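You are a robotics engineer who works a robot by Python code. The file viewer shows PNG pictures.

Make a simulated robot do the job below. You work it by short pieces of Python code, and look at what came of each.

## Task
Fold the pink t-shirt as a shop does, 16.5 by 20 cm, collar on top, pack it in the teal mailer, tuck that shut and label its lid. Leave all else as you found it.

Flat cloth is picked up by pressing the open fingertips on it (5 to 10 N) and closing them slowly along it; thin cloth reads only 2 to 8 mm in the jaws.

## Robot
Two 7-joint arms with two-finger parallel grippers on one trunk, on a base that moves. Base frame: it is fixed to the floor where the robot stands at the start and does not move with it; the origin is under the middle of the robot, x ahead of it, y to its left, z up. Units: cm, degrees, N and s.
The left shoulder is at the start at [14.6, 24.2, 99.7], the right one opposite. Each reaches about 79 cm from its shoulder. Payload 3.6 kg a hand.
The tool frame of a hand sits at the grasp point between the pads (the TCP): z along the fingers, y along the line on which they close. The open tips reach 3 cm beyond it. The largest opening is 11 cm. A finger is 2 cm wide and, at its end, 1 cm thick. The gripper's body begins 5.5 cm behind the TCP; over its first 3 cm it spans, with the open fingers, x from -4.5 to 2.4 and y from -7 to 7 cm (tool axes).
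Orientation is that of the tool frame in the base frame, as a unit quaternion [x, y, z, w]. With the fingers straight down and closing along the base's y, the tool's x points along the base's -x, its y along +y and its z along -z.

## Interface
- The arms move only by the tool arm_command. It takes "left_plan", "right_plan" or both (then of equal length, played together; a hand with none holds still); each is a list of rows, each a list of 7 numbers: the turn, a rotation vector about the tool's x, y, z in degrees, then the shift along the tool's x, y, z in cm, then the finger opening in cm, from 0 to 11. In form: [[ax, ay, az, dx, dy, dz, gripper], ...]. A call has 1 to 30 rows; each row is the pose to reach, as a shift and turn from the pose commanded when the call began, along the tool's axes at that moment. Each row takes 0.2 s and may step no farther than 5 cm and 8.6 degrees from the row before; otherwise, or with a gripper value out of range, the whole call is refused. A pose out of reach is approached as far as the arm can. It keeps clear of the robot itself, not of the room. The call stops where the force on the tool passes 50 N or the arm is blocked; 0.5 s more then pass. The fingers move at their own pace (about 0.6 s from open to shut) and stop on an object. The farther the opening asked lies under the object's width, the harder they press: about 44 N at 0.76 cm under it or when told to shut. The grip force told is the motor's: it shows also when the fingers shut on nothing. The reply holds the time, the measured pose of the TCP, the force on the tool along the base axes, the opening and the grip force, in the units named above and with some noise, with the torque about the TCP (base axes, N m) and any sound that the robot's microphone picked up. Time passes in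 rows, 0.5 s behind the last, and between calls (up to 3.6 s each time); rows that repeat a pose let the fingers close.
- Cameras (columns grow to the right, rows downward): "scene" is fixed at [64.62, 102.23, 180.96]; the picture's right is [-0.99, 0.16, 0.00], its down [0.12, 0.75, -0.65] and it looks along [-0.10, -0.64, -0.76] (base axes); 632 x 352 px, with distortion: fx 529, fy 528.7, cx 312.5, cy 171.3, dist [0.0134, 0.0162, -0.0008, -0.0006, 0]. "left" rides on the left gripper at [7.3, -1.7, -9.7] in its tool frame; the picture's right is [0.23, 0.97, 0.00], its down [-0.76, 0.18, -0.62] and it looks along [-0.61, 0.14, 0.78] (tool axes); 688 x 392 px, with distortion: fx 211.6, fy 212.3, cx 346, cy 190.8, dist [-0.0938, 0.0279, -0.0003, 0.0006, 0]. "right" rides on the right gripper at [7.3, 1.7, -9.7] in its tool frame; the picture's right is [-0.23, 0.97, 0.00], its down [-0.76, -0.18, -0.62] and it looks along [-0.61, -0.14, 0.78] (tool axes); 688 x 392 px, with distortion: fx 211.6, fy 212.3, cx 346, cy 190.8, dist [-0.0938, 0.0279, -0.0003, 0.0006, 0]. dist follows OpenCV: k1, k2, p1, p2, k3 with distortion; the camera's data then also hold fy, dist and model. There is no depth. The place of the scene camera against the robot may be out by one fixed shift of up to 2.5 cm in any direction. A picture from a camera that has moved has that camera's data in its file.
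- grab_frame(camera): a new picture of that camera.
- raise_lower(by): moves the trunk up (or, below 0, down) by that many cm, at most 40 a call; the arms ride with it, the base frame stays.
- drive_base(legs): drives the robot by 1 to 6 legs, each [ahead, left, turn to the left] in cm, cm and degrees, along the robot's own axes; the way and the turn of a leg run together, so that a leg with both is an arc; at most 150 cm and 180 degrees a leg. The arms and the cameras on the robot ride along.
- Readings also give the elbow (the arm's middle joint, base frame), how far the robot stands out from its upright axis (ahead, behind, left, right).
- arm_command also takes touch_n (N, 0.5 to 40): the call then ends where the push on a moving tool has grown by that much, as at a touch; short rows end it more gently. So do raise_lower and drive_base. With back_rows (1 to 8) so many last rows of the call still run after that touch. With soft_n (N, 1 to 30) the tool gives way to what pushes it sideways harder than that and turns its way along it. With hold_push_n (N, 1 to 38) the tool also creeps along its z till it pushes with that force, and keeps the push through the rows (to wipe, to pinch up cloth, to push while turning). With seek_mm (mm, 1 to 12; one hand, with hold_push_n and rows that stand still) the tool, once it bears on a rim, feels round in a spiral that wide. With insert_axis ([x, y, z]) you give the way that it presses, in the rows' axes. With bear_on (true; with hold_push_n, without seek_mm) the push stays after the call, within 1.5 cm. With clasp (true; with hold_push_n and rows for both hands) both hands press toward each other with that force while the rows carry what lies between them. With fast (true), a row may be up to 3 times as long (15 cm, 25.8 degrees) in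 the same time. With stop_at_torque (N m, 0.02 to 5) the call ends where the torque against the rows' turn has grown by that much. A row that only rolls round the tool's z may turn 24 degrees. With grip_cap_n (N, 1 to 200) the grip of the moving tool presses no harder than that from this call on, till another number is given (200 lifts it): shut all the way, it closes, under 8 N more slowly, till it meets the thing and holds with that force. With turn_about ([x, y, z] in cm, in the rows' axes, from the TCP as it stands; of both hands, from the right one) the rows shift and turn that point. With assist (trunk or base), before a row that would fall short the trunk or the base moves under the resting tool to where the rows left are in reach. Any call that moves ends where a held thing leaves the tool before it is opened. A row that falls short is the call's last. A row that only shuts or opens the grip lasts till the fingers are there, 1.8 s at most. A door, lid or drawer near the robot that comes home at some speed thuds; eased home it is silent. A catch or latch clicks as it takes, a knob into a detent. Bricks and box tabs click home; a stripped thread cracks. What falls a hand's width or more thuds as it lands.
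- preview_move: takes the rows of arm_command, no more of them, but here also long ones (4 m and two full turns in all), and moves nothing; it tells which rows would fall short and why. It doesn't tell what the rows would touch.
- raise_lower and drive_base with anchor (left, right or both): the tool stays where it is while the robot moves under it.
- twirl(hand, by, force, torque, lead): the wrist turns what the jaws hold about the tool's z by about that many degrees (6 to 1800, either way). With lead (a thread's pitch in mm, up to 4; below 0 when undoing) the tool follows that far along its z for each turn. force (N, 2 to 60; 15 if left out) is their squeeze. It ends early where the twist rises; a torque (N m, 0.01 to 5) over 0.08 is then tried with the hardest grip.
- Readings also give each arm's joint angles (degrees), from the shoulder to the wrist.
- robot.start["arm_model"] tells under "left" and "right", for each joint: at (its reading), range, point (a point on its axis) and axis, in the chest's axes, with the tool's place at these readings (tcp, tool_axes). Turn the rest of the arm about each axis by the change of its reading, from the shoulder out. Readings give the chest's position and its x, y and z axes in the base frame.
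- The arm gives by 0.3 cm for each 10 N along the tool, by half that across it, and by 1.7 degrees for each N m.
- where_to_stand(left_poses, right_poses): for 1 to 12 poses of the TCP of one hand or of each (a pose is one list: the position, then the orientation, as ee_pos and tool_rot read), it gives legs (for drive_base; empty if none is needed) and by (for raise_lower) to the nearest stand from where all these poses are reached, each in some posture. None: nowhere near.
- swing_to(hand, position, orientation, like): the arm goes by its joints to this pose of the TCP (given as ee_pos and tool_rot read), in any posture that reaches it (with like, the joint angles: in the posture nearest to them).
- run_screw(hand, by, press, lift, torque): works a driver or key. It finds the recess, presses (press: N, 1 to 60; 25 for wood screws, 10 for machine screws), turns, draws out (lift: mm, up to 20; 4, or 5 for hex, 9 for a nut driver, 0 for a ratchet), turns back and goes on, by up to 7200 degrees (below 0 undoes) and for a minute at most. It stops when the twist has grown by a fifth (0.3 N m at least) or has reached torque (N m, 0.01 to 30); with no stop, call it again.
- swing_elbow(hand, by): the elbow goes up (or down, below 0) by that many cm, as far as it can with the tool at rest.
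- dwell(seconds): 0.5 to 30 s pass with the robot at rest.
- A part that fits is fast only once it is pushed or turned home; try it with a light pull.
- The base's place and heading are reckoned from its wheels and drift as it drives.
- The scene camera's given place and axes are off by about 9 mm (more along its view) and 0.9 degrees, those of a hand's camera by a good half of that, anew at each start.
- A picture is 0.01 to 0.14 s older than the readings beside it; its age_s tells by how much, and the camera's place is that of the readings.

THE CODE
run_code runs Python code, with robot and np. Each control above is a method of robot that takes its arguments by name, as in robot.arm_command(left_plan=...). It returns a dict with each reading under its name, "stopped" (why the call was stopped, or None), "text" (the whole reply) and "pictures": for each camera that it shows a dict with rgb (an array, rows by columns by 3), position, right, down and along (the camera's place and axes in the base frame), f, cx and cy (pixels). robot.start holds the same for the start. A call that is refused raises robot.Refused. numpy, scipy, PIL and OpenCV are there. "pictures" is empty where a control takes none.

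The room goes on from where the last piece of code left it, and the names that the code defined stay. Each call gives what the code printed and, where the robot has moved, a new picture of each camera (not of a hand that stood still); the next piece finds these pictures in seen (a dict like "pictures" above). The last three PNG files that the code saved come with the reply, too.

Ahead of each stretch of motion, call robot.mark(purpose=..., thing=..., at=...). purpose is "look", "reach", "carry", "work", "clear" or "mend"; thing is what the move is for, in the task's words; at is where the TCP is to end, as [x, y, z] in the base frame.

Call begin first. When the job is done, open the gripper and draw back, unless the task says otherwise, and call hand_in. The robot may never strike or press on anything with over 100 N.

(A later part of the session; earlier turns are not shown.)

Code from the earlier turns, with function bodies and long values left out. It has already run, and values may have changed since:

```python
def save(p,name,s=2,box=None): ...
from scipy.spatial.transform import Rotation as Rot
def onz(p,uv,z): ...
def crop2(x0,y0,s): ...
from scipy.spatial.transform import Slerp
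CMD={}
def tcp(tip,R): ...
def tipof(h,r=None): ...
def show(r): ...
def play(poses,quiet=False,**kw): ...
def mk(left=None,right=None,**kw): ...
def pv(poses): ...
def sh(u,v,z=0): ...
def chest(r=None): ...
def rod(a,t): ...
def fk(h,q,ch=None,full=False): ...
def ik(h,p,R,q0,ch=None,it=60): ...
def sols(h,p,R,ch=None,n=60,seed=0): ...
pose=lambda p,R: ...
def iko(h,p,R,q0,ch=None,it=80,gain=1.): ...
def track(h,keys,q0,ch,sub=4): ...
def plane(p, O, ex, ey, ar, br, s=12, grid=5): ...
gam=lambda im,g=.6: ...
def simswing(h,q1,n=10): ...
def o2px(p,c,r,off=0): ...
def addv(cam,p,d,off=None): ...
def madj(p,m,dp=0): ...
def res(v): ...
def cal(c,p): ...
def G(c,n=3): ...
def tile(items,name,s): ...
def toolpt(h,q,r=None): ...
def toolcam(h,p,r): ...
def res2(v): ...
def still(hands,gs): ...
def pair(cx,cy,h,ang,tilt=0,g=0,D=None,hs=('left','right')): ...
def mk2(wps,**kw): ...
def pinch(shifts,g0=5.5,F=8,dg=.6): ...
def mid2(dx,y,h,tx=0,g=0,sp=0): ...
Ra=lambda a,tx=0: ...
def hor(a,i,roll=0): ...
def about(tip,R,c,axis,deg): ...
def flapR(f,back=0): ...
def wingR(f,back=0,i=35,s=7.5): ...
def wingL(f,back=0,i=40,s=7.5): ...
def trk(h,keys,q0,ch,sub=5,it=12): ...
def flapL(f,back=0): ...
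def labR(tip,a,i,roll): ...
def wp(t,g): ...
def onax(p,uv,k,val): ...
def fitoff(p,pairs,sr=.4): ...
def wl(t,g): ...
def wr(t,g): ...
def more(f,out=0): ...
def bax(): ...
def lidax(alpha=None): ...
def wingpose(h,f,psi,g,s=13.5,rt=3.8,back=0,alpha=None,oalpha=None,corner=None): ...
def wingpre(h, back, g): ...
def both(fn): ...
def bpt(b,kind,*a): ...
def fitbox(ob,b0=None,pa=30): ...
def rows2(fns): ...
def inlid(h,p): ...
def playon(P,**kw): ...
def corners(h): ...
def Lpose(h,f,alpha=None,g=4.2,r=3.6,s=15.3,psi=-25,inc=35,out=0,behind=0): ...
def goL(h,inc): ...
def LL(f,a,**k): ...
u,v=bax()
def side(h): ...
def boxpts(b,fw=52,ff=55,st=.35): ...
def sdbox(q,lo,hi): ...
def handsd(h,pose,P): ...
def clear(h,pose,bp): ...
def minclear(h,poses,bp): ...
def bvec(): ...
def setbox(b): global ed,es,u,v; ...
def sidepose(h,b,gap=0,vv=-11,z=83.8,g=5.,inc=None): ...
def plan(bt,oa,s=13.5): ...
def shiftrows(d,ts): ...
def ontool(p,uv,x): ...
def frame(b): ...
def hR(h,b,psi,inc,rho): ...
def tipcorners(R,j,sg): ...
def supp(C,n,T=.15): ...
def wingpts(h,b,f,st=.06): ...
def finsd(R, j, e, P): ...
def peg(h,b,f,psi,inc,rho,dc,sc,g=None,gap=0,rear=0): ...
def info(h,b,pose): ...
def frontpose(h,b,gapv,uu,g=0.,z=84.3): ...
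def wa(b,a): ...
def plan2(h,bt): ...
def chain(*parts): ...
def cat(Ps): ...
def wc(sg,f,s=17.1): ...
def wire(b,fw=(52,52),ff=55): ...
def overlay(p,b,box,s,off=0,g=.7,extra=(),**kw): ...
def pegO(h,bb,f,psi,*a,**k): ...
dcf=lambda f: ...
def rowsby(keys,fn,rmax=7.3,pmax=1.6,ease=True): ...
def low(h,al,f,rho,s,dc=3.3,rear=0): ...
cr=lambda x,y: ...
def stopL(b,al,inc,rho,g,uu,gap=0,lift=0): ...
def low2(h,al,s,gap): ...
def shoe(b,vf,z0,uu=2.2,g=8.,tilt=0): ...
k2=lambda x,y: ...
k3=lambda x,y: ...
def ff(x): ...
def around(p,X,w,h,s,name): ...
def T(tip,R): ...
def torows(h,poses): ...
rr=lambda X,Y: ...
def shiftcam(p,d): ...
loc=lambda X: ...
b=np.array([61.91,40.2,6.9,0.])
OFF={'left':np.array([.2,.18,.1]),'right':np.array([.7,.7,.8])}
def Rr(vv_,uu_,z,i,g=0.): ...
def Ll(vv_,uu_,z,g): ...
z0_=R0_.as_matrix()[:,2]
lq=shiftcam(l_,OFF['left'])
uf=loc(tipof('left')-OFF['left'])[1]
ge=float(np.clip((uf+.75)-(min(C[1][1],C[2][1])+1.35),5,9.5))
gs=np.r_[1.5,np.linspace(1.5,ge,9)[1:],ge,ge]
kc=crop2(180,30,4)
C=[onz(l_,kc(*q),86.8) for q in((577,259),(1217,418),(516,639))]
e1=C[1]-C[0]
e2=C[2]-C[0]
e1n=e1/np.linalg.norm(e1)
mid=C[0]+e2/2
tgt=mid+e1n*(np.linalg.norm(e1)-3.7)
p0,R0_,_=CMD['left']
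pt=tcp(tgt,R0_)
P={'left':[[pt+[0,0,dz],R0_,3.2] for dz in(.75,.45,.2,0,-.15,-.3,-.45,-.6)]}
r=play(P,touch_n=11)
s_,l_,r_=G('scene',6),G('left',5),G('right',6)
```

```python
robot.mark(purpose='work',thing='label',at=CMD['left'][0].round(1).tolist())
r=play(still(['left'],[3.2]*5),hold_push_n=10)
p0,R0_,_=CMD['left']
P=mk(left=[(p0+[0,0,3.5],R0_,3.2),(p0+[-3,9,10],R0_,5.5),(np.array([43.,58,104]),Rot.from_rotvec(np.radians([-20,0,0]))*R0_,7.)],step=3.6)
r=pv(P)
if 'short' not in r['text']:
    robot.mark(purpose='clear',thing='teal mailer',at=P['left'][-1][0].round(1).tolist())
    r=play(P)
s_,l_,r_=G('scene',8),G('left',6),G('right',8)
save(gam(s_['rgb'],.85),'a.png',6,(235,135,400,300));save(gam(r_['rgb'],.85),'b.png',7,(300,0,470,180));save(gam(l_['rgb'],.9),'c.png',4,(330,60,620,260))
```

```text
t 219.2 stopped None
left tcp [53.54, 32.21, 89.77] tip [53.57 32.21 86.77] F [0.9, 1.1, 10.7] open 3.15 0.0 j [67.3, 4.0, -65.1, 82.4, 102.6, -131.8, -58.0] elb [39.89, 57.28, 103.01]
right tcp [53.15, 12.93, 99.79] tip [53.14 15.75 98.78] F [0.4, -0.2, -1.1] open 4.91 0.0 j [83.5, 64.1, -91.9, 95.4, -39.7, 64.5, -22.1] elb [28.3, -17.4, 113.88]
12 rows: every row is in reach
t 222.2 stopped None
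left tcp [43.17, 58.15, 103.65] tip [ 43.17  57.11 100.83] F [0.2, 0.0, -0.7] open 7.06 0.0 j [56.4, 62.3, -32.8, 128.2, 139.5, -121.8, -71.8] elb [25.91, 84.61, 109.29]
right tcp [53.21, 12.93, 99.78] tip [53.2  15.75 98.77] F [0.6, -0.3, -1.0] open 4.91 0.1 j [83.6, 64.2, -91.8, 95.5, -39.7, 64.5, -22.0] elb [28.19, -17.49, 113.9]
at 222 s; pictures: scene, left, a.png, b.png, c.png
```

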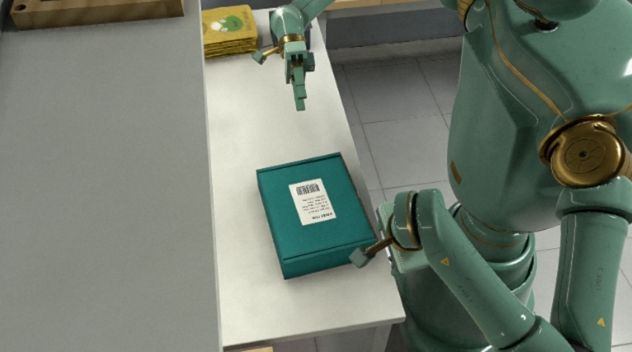

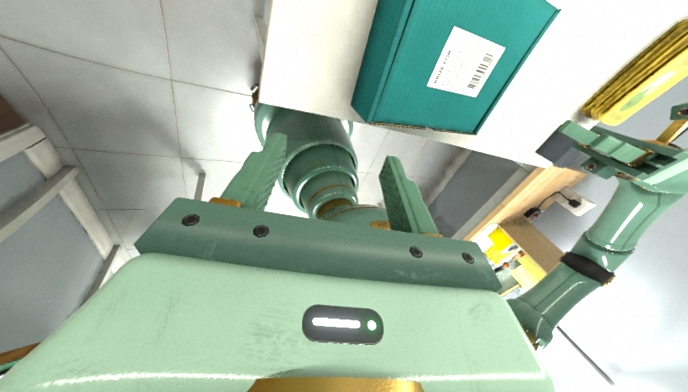

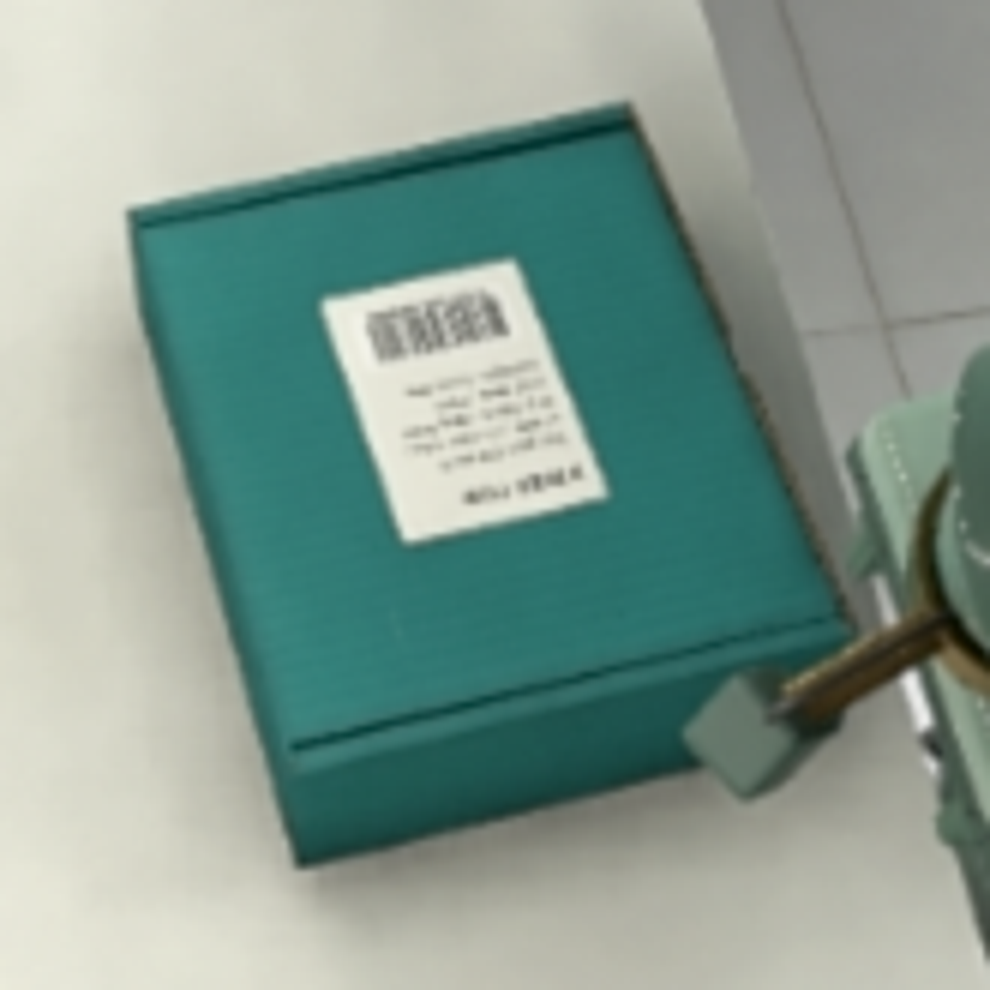

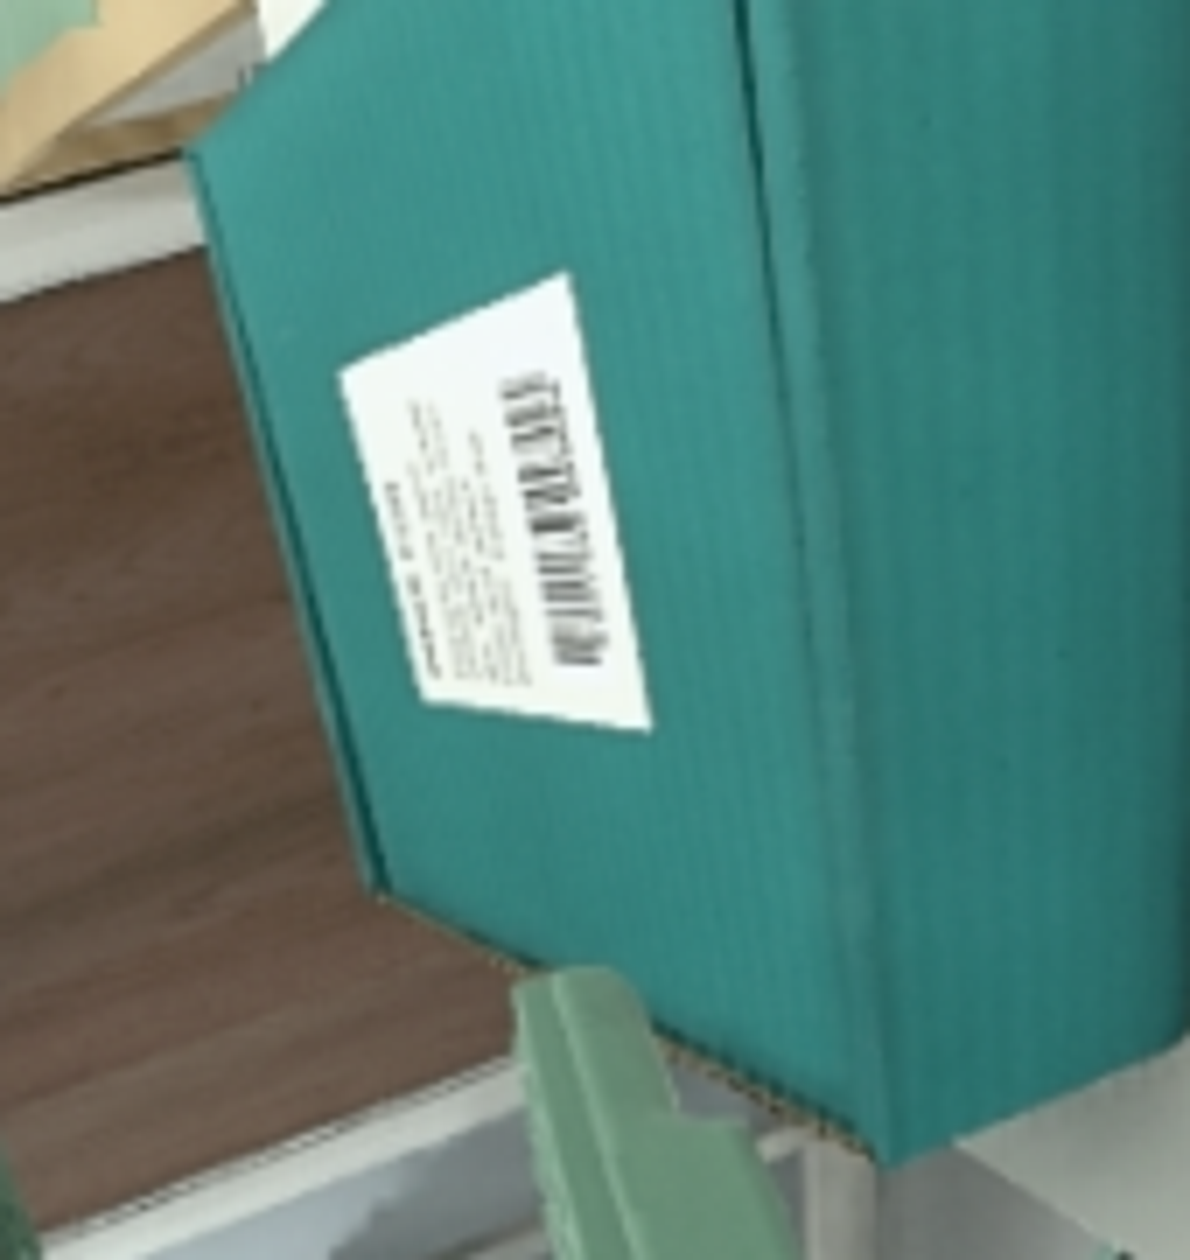

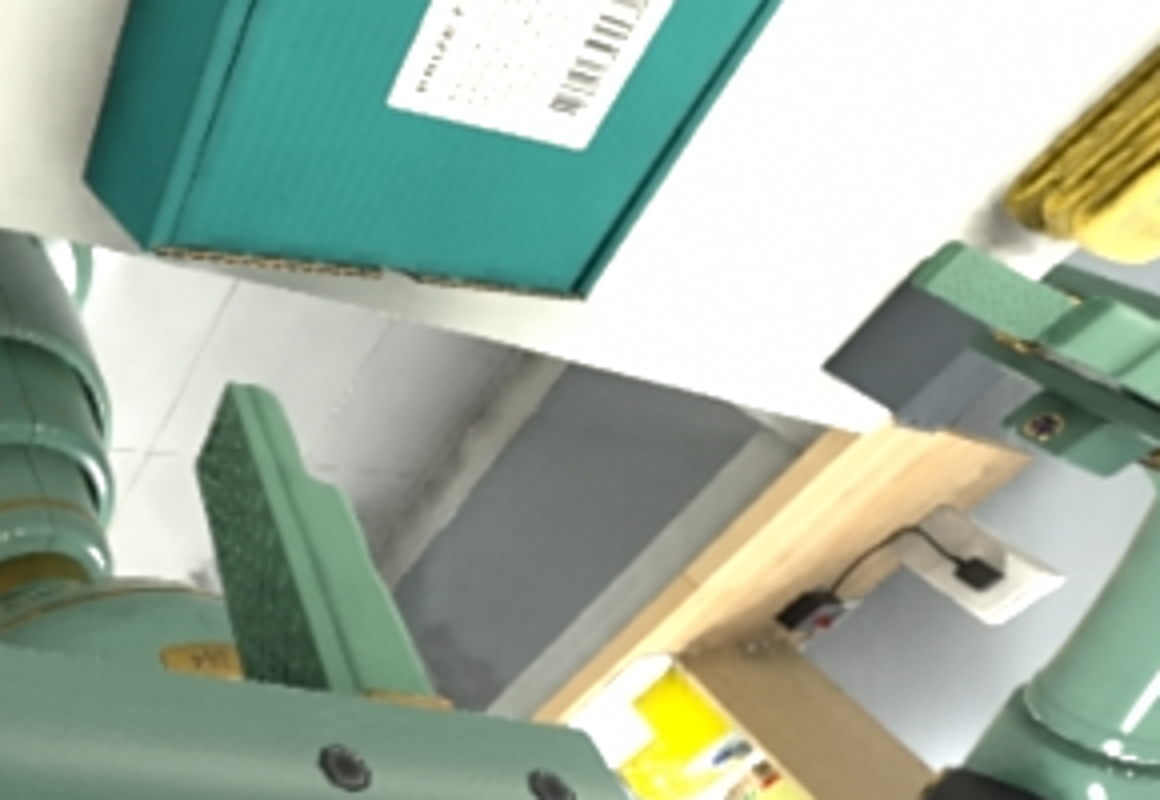

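```python
s0=robot.start['pictures']['scene']
save(np.vstack([s0['rgb'],s_['rgb']]),'a.png',2)
ka=crop2(235,135,6)
bb,_=fitbox([('scene',s_,('b',.15,-12.6,86.9),ka(127,210)),('scene',s_,('b',.15,12.6,80),ka(298,868)),('scene',s_,('b',-20.1,-12.6,86.9),ka(632,102)),('scene',s_,('b',-20.1,12.6,86.9),ka(856,630))],[62.4,36.5,7,0])
print([bpt(bb,'b',-20.1,q,80).round(1).tolist() for q in(-12.6,12.6)])
Hh,uu,vv,_,_=frame(bb);print([loc(onz(s_,ka(*q),86.75)).tolist() for q in((320,300),(515,258),(610,496),(408,546))])
```

```text
box [62.65 36.18  6.87  0.  ] res [0.2, 0.3, -0.9, 0.2, 0.1, 0.5, 0.6, -0.9]
[[44.2, 21.3, 80.0], [41.2, 46.3, 80.0]]
[[-5.86, -6.52, 86.75], [-13.45, -6.47, 86.75], [-13.58, 4.94, 86.75], [-6.1, 5.03, 86.75]]
at 222 s; pictures: a.png
```

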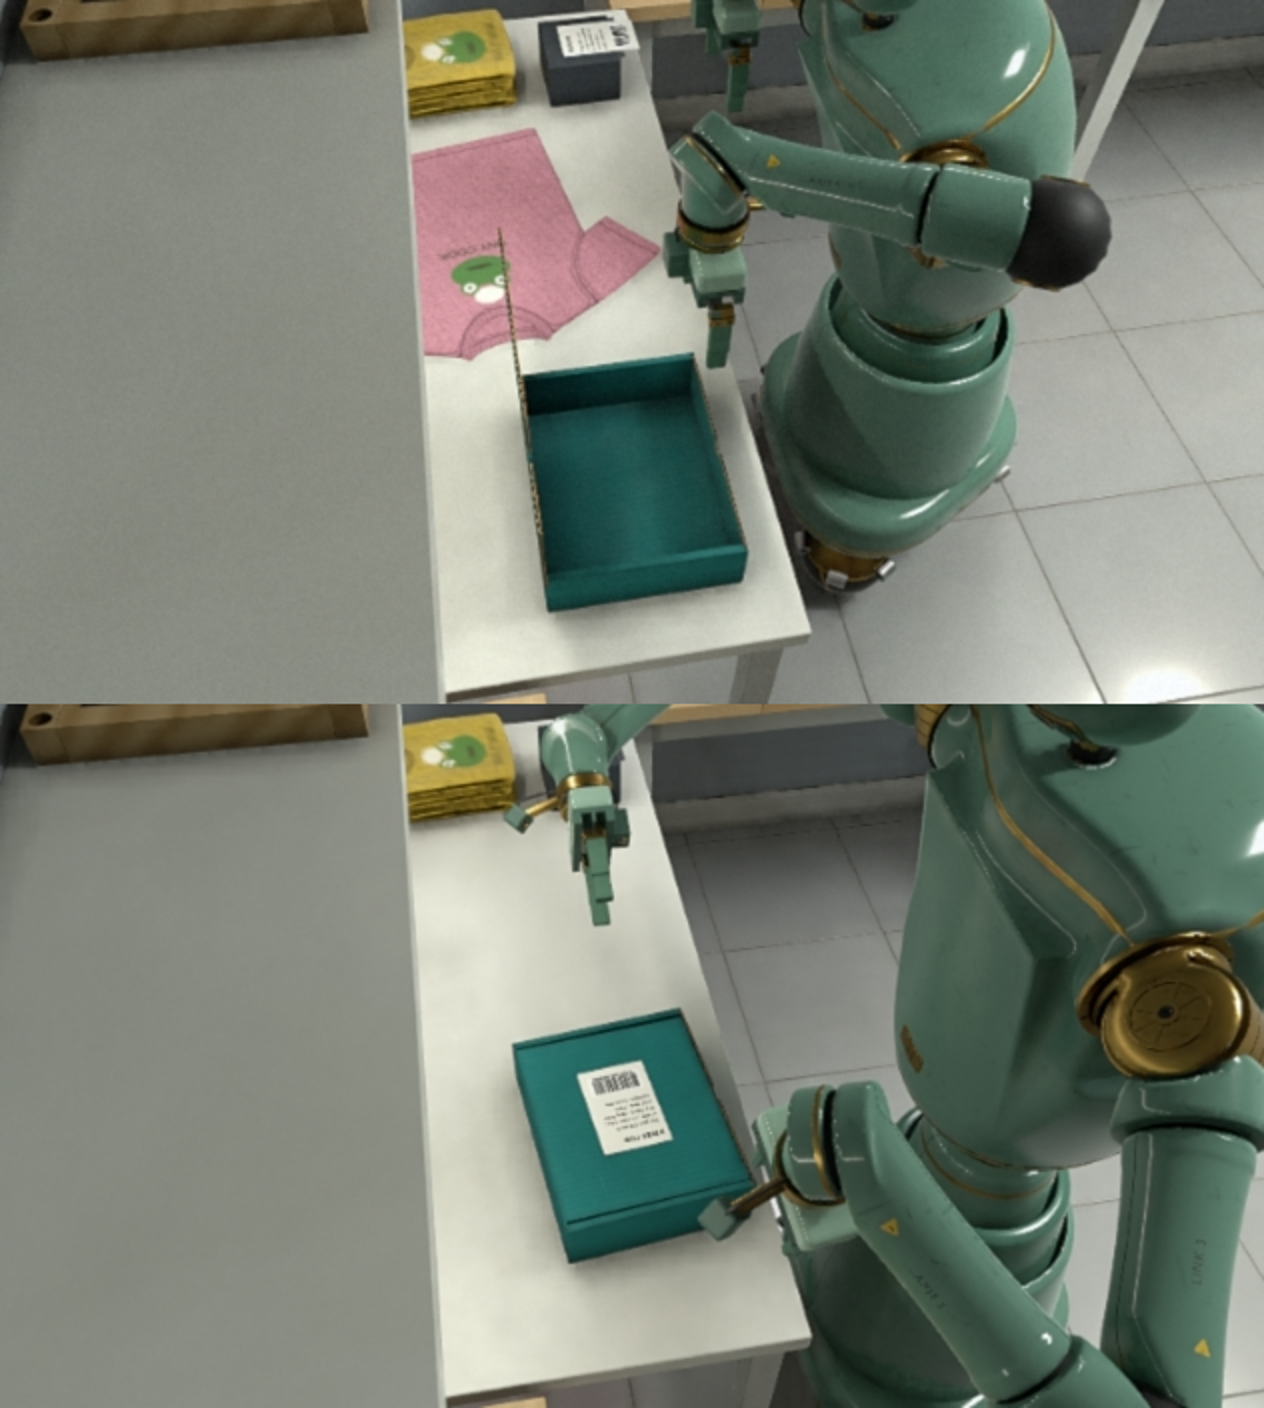

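```python
s0c=cal('scene',s0);k2_=crop2(0,0,2)
b0,_=fitbox([('scene',s0c,('b',.15,-12.6,86.9),k2_(522,376)),('scene',s0c,('b',.15,12.6,80),k2_(549,610)),('scene',s0c,('b',-20.1,-12.6,86.9),k2_(693,354)),('scene',s0c,('b',-20.1,12.6,86.9),k2_(746,547)),('scene',s0c,('b',-20.1,12.6,80),k2_(742,580))],[63,42,0,0])
c0=bpt(b0,'b',-10,0,80);c1=bpt(bb,'b',-10,0,80);print(c0.round(1),c1.round(1),np.linalg.norm(c0-c1).round(1),(bb[2]-b0[2]).round(1))
```

```text
box [63.94 41.46  0.24  0.  ] res [-3.4, -0.8, -1.2, -0.0, 2.3, -1.2, 2.0, 0.6, 0.2, 0.4]
[53.9 41.4 80. ] [52.7 35.  80. ] 6.6 6.6
at 222 s; pictures: none, as the robot has not moved
```

```python
OFF['right']=np.array([.65,.6,.6]);Rq=hor(96.9,45,90)
def Rn(uu_,z,g): return (*T(bpt(bb,'b',-9.9,uu_,z)+OFF['right'],Rq),g)
p0,R0_,_=CMD['right'];sl=Slerp([0,1],Rot.concatenate([R0_,Rq]))
m=Rn(-16.5,87.5,1.4);e=Rn(-8.0,83.4,0.)
PA,PB,PC=chain(({'right':[(m[0],sl(.9),1.4),Rn(-14.2,83.5,0.)]},dict(step=3.2)),({'right':[e]},dict(step=1.4)),({'right':[Rn(-10.5,85.5,0.),Rn(-19,97,6.)]},dict(step=3.4)))
bp=boxpts(bb,90,90);print(minclear('right',PA['right'],{'body':bp['body']}))
r=pv(cat([PA,PB,PC]))
if 'short' not in r['text']:
    robot.mark(purpose='mend',thing='teal mailer',at=e[0].round(1).tolist())
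    r=play(cat([PA,PB]))
    if not r['stopped']:
        robot.mark(purpose='clear',thing='teal mailer',at=PC['right'][-1][0].round(1).tolist())
        r=play(PC)
s_,l_,r_=G('scene',8),G('left',6),G('right',8)
save(gam(s_['rgb'],.85),'a.png',6,(235,135,400,320));save(gam(r_['rgb'],.85),'b.png',4,(220,0,520,220))
```

```text
{'body': [0.9, 7.2, 10.4]}
22 rows: every row is in reach
t 225.3 stopped None
left tcp [43.2, 58.15, 103.61] tip [ 43.2   57.11 100.79] F [0.3, -0.3, -0.8] open 7.06 0.0 j [56.1, 62.2, -32.8, 128.1, 139.1, -121.7, -71.9] elb [25.9, 84.51, 109.39]
right tcp [54.76, 25.64, 86.26] tip [54.5  27.76 84.16] F [0.3, -0.6, -1.1] open 0.0 32.5 j [86.0, 36.7, -106.1, 86.4, -63.1, 47.7, 2.7] elb [38.41, -6.98, 111.7]
t 227.4 stopped None
left tcp [43.2, 58.14, 103.61] tip [ 43.2   57.1  100.79] F [0.3, -0.3, -0.2] open 7.06 0.1 j [56.1, 62.2, -32.8, 128.1, 139.1, -121.7, -71.9] elb [25.92, 84.5, 109.31]
right tcp [56.09, 14.64, 99.82] tip [55.84 16.76 97.71] F [0.2, -0.2, -1.0] open 6.01 0.0 j [101.1, 53.3, -103.0, 91.6, -63.7, 70.6, -4.9] elb [33.5, -14.0, 118.61]
at 227 s; pictures: scene, right, a.png, b.png
```

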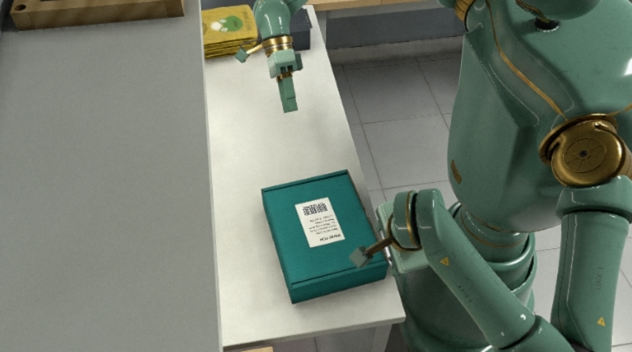

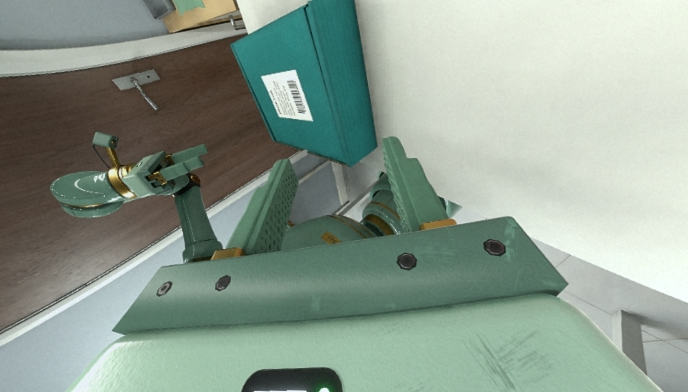

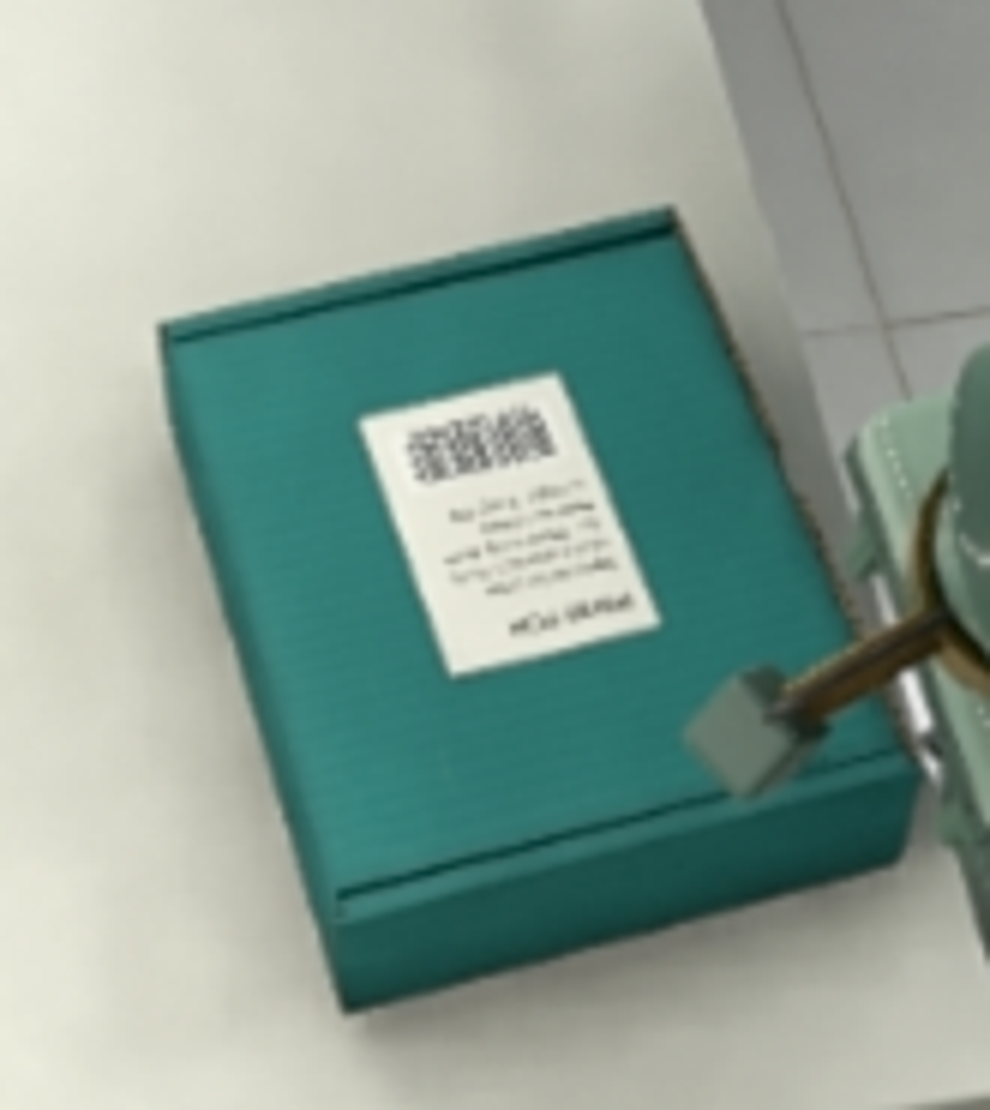

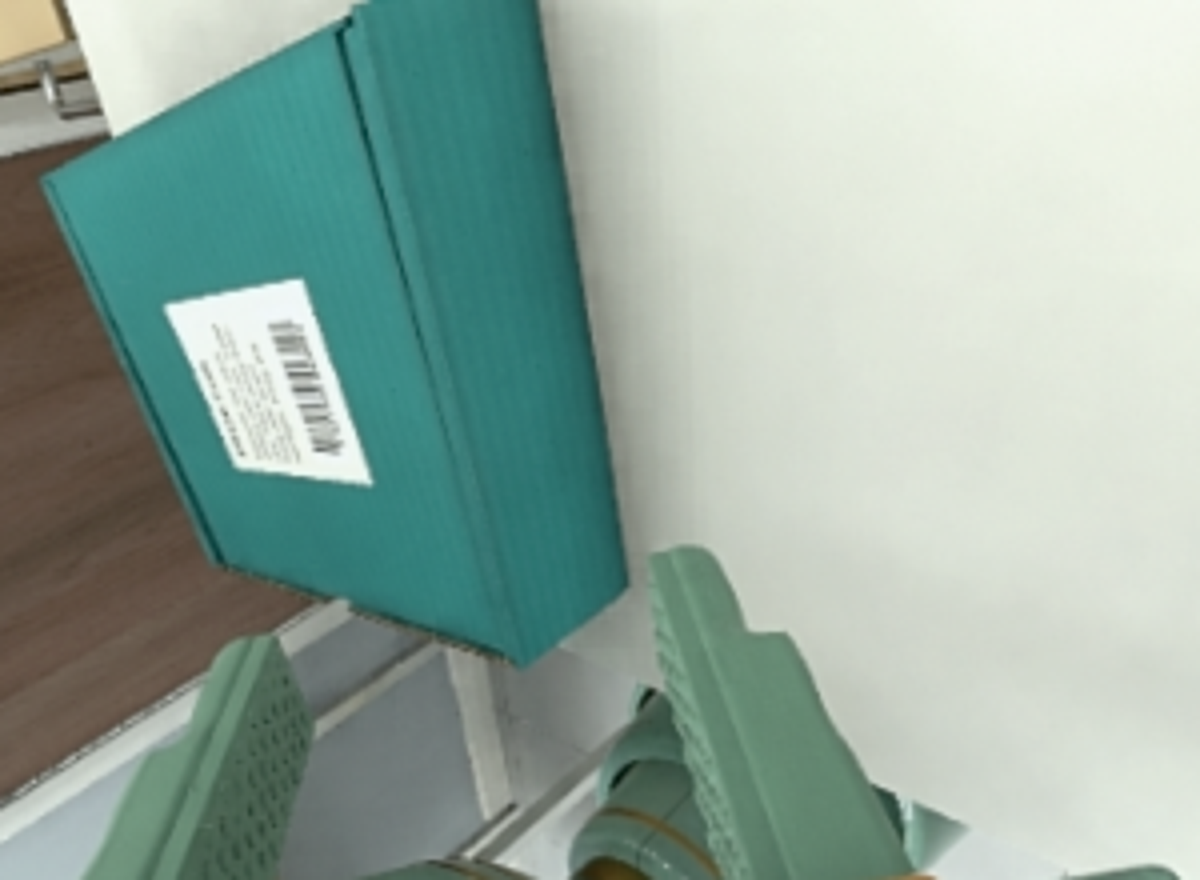

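Request:
hand_in()

```text
Handed in.
```

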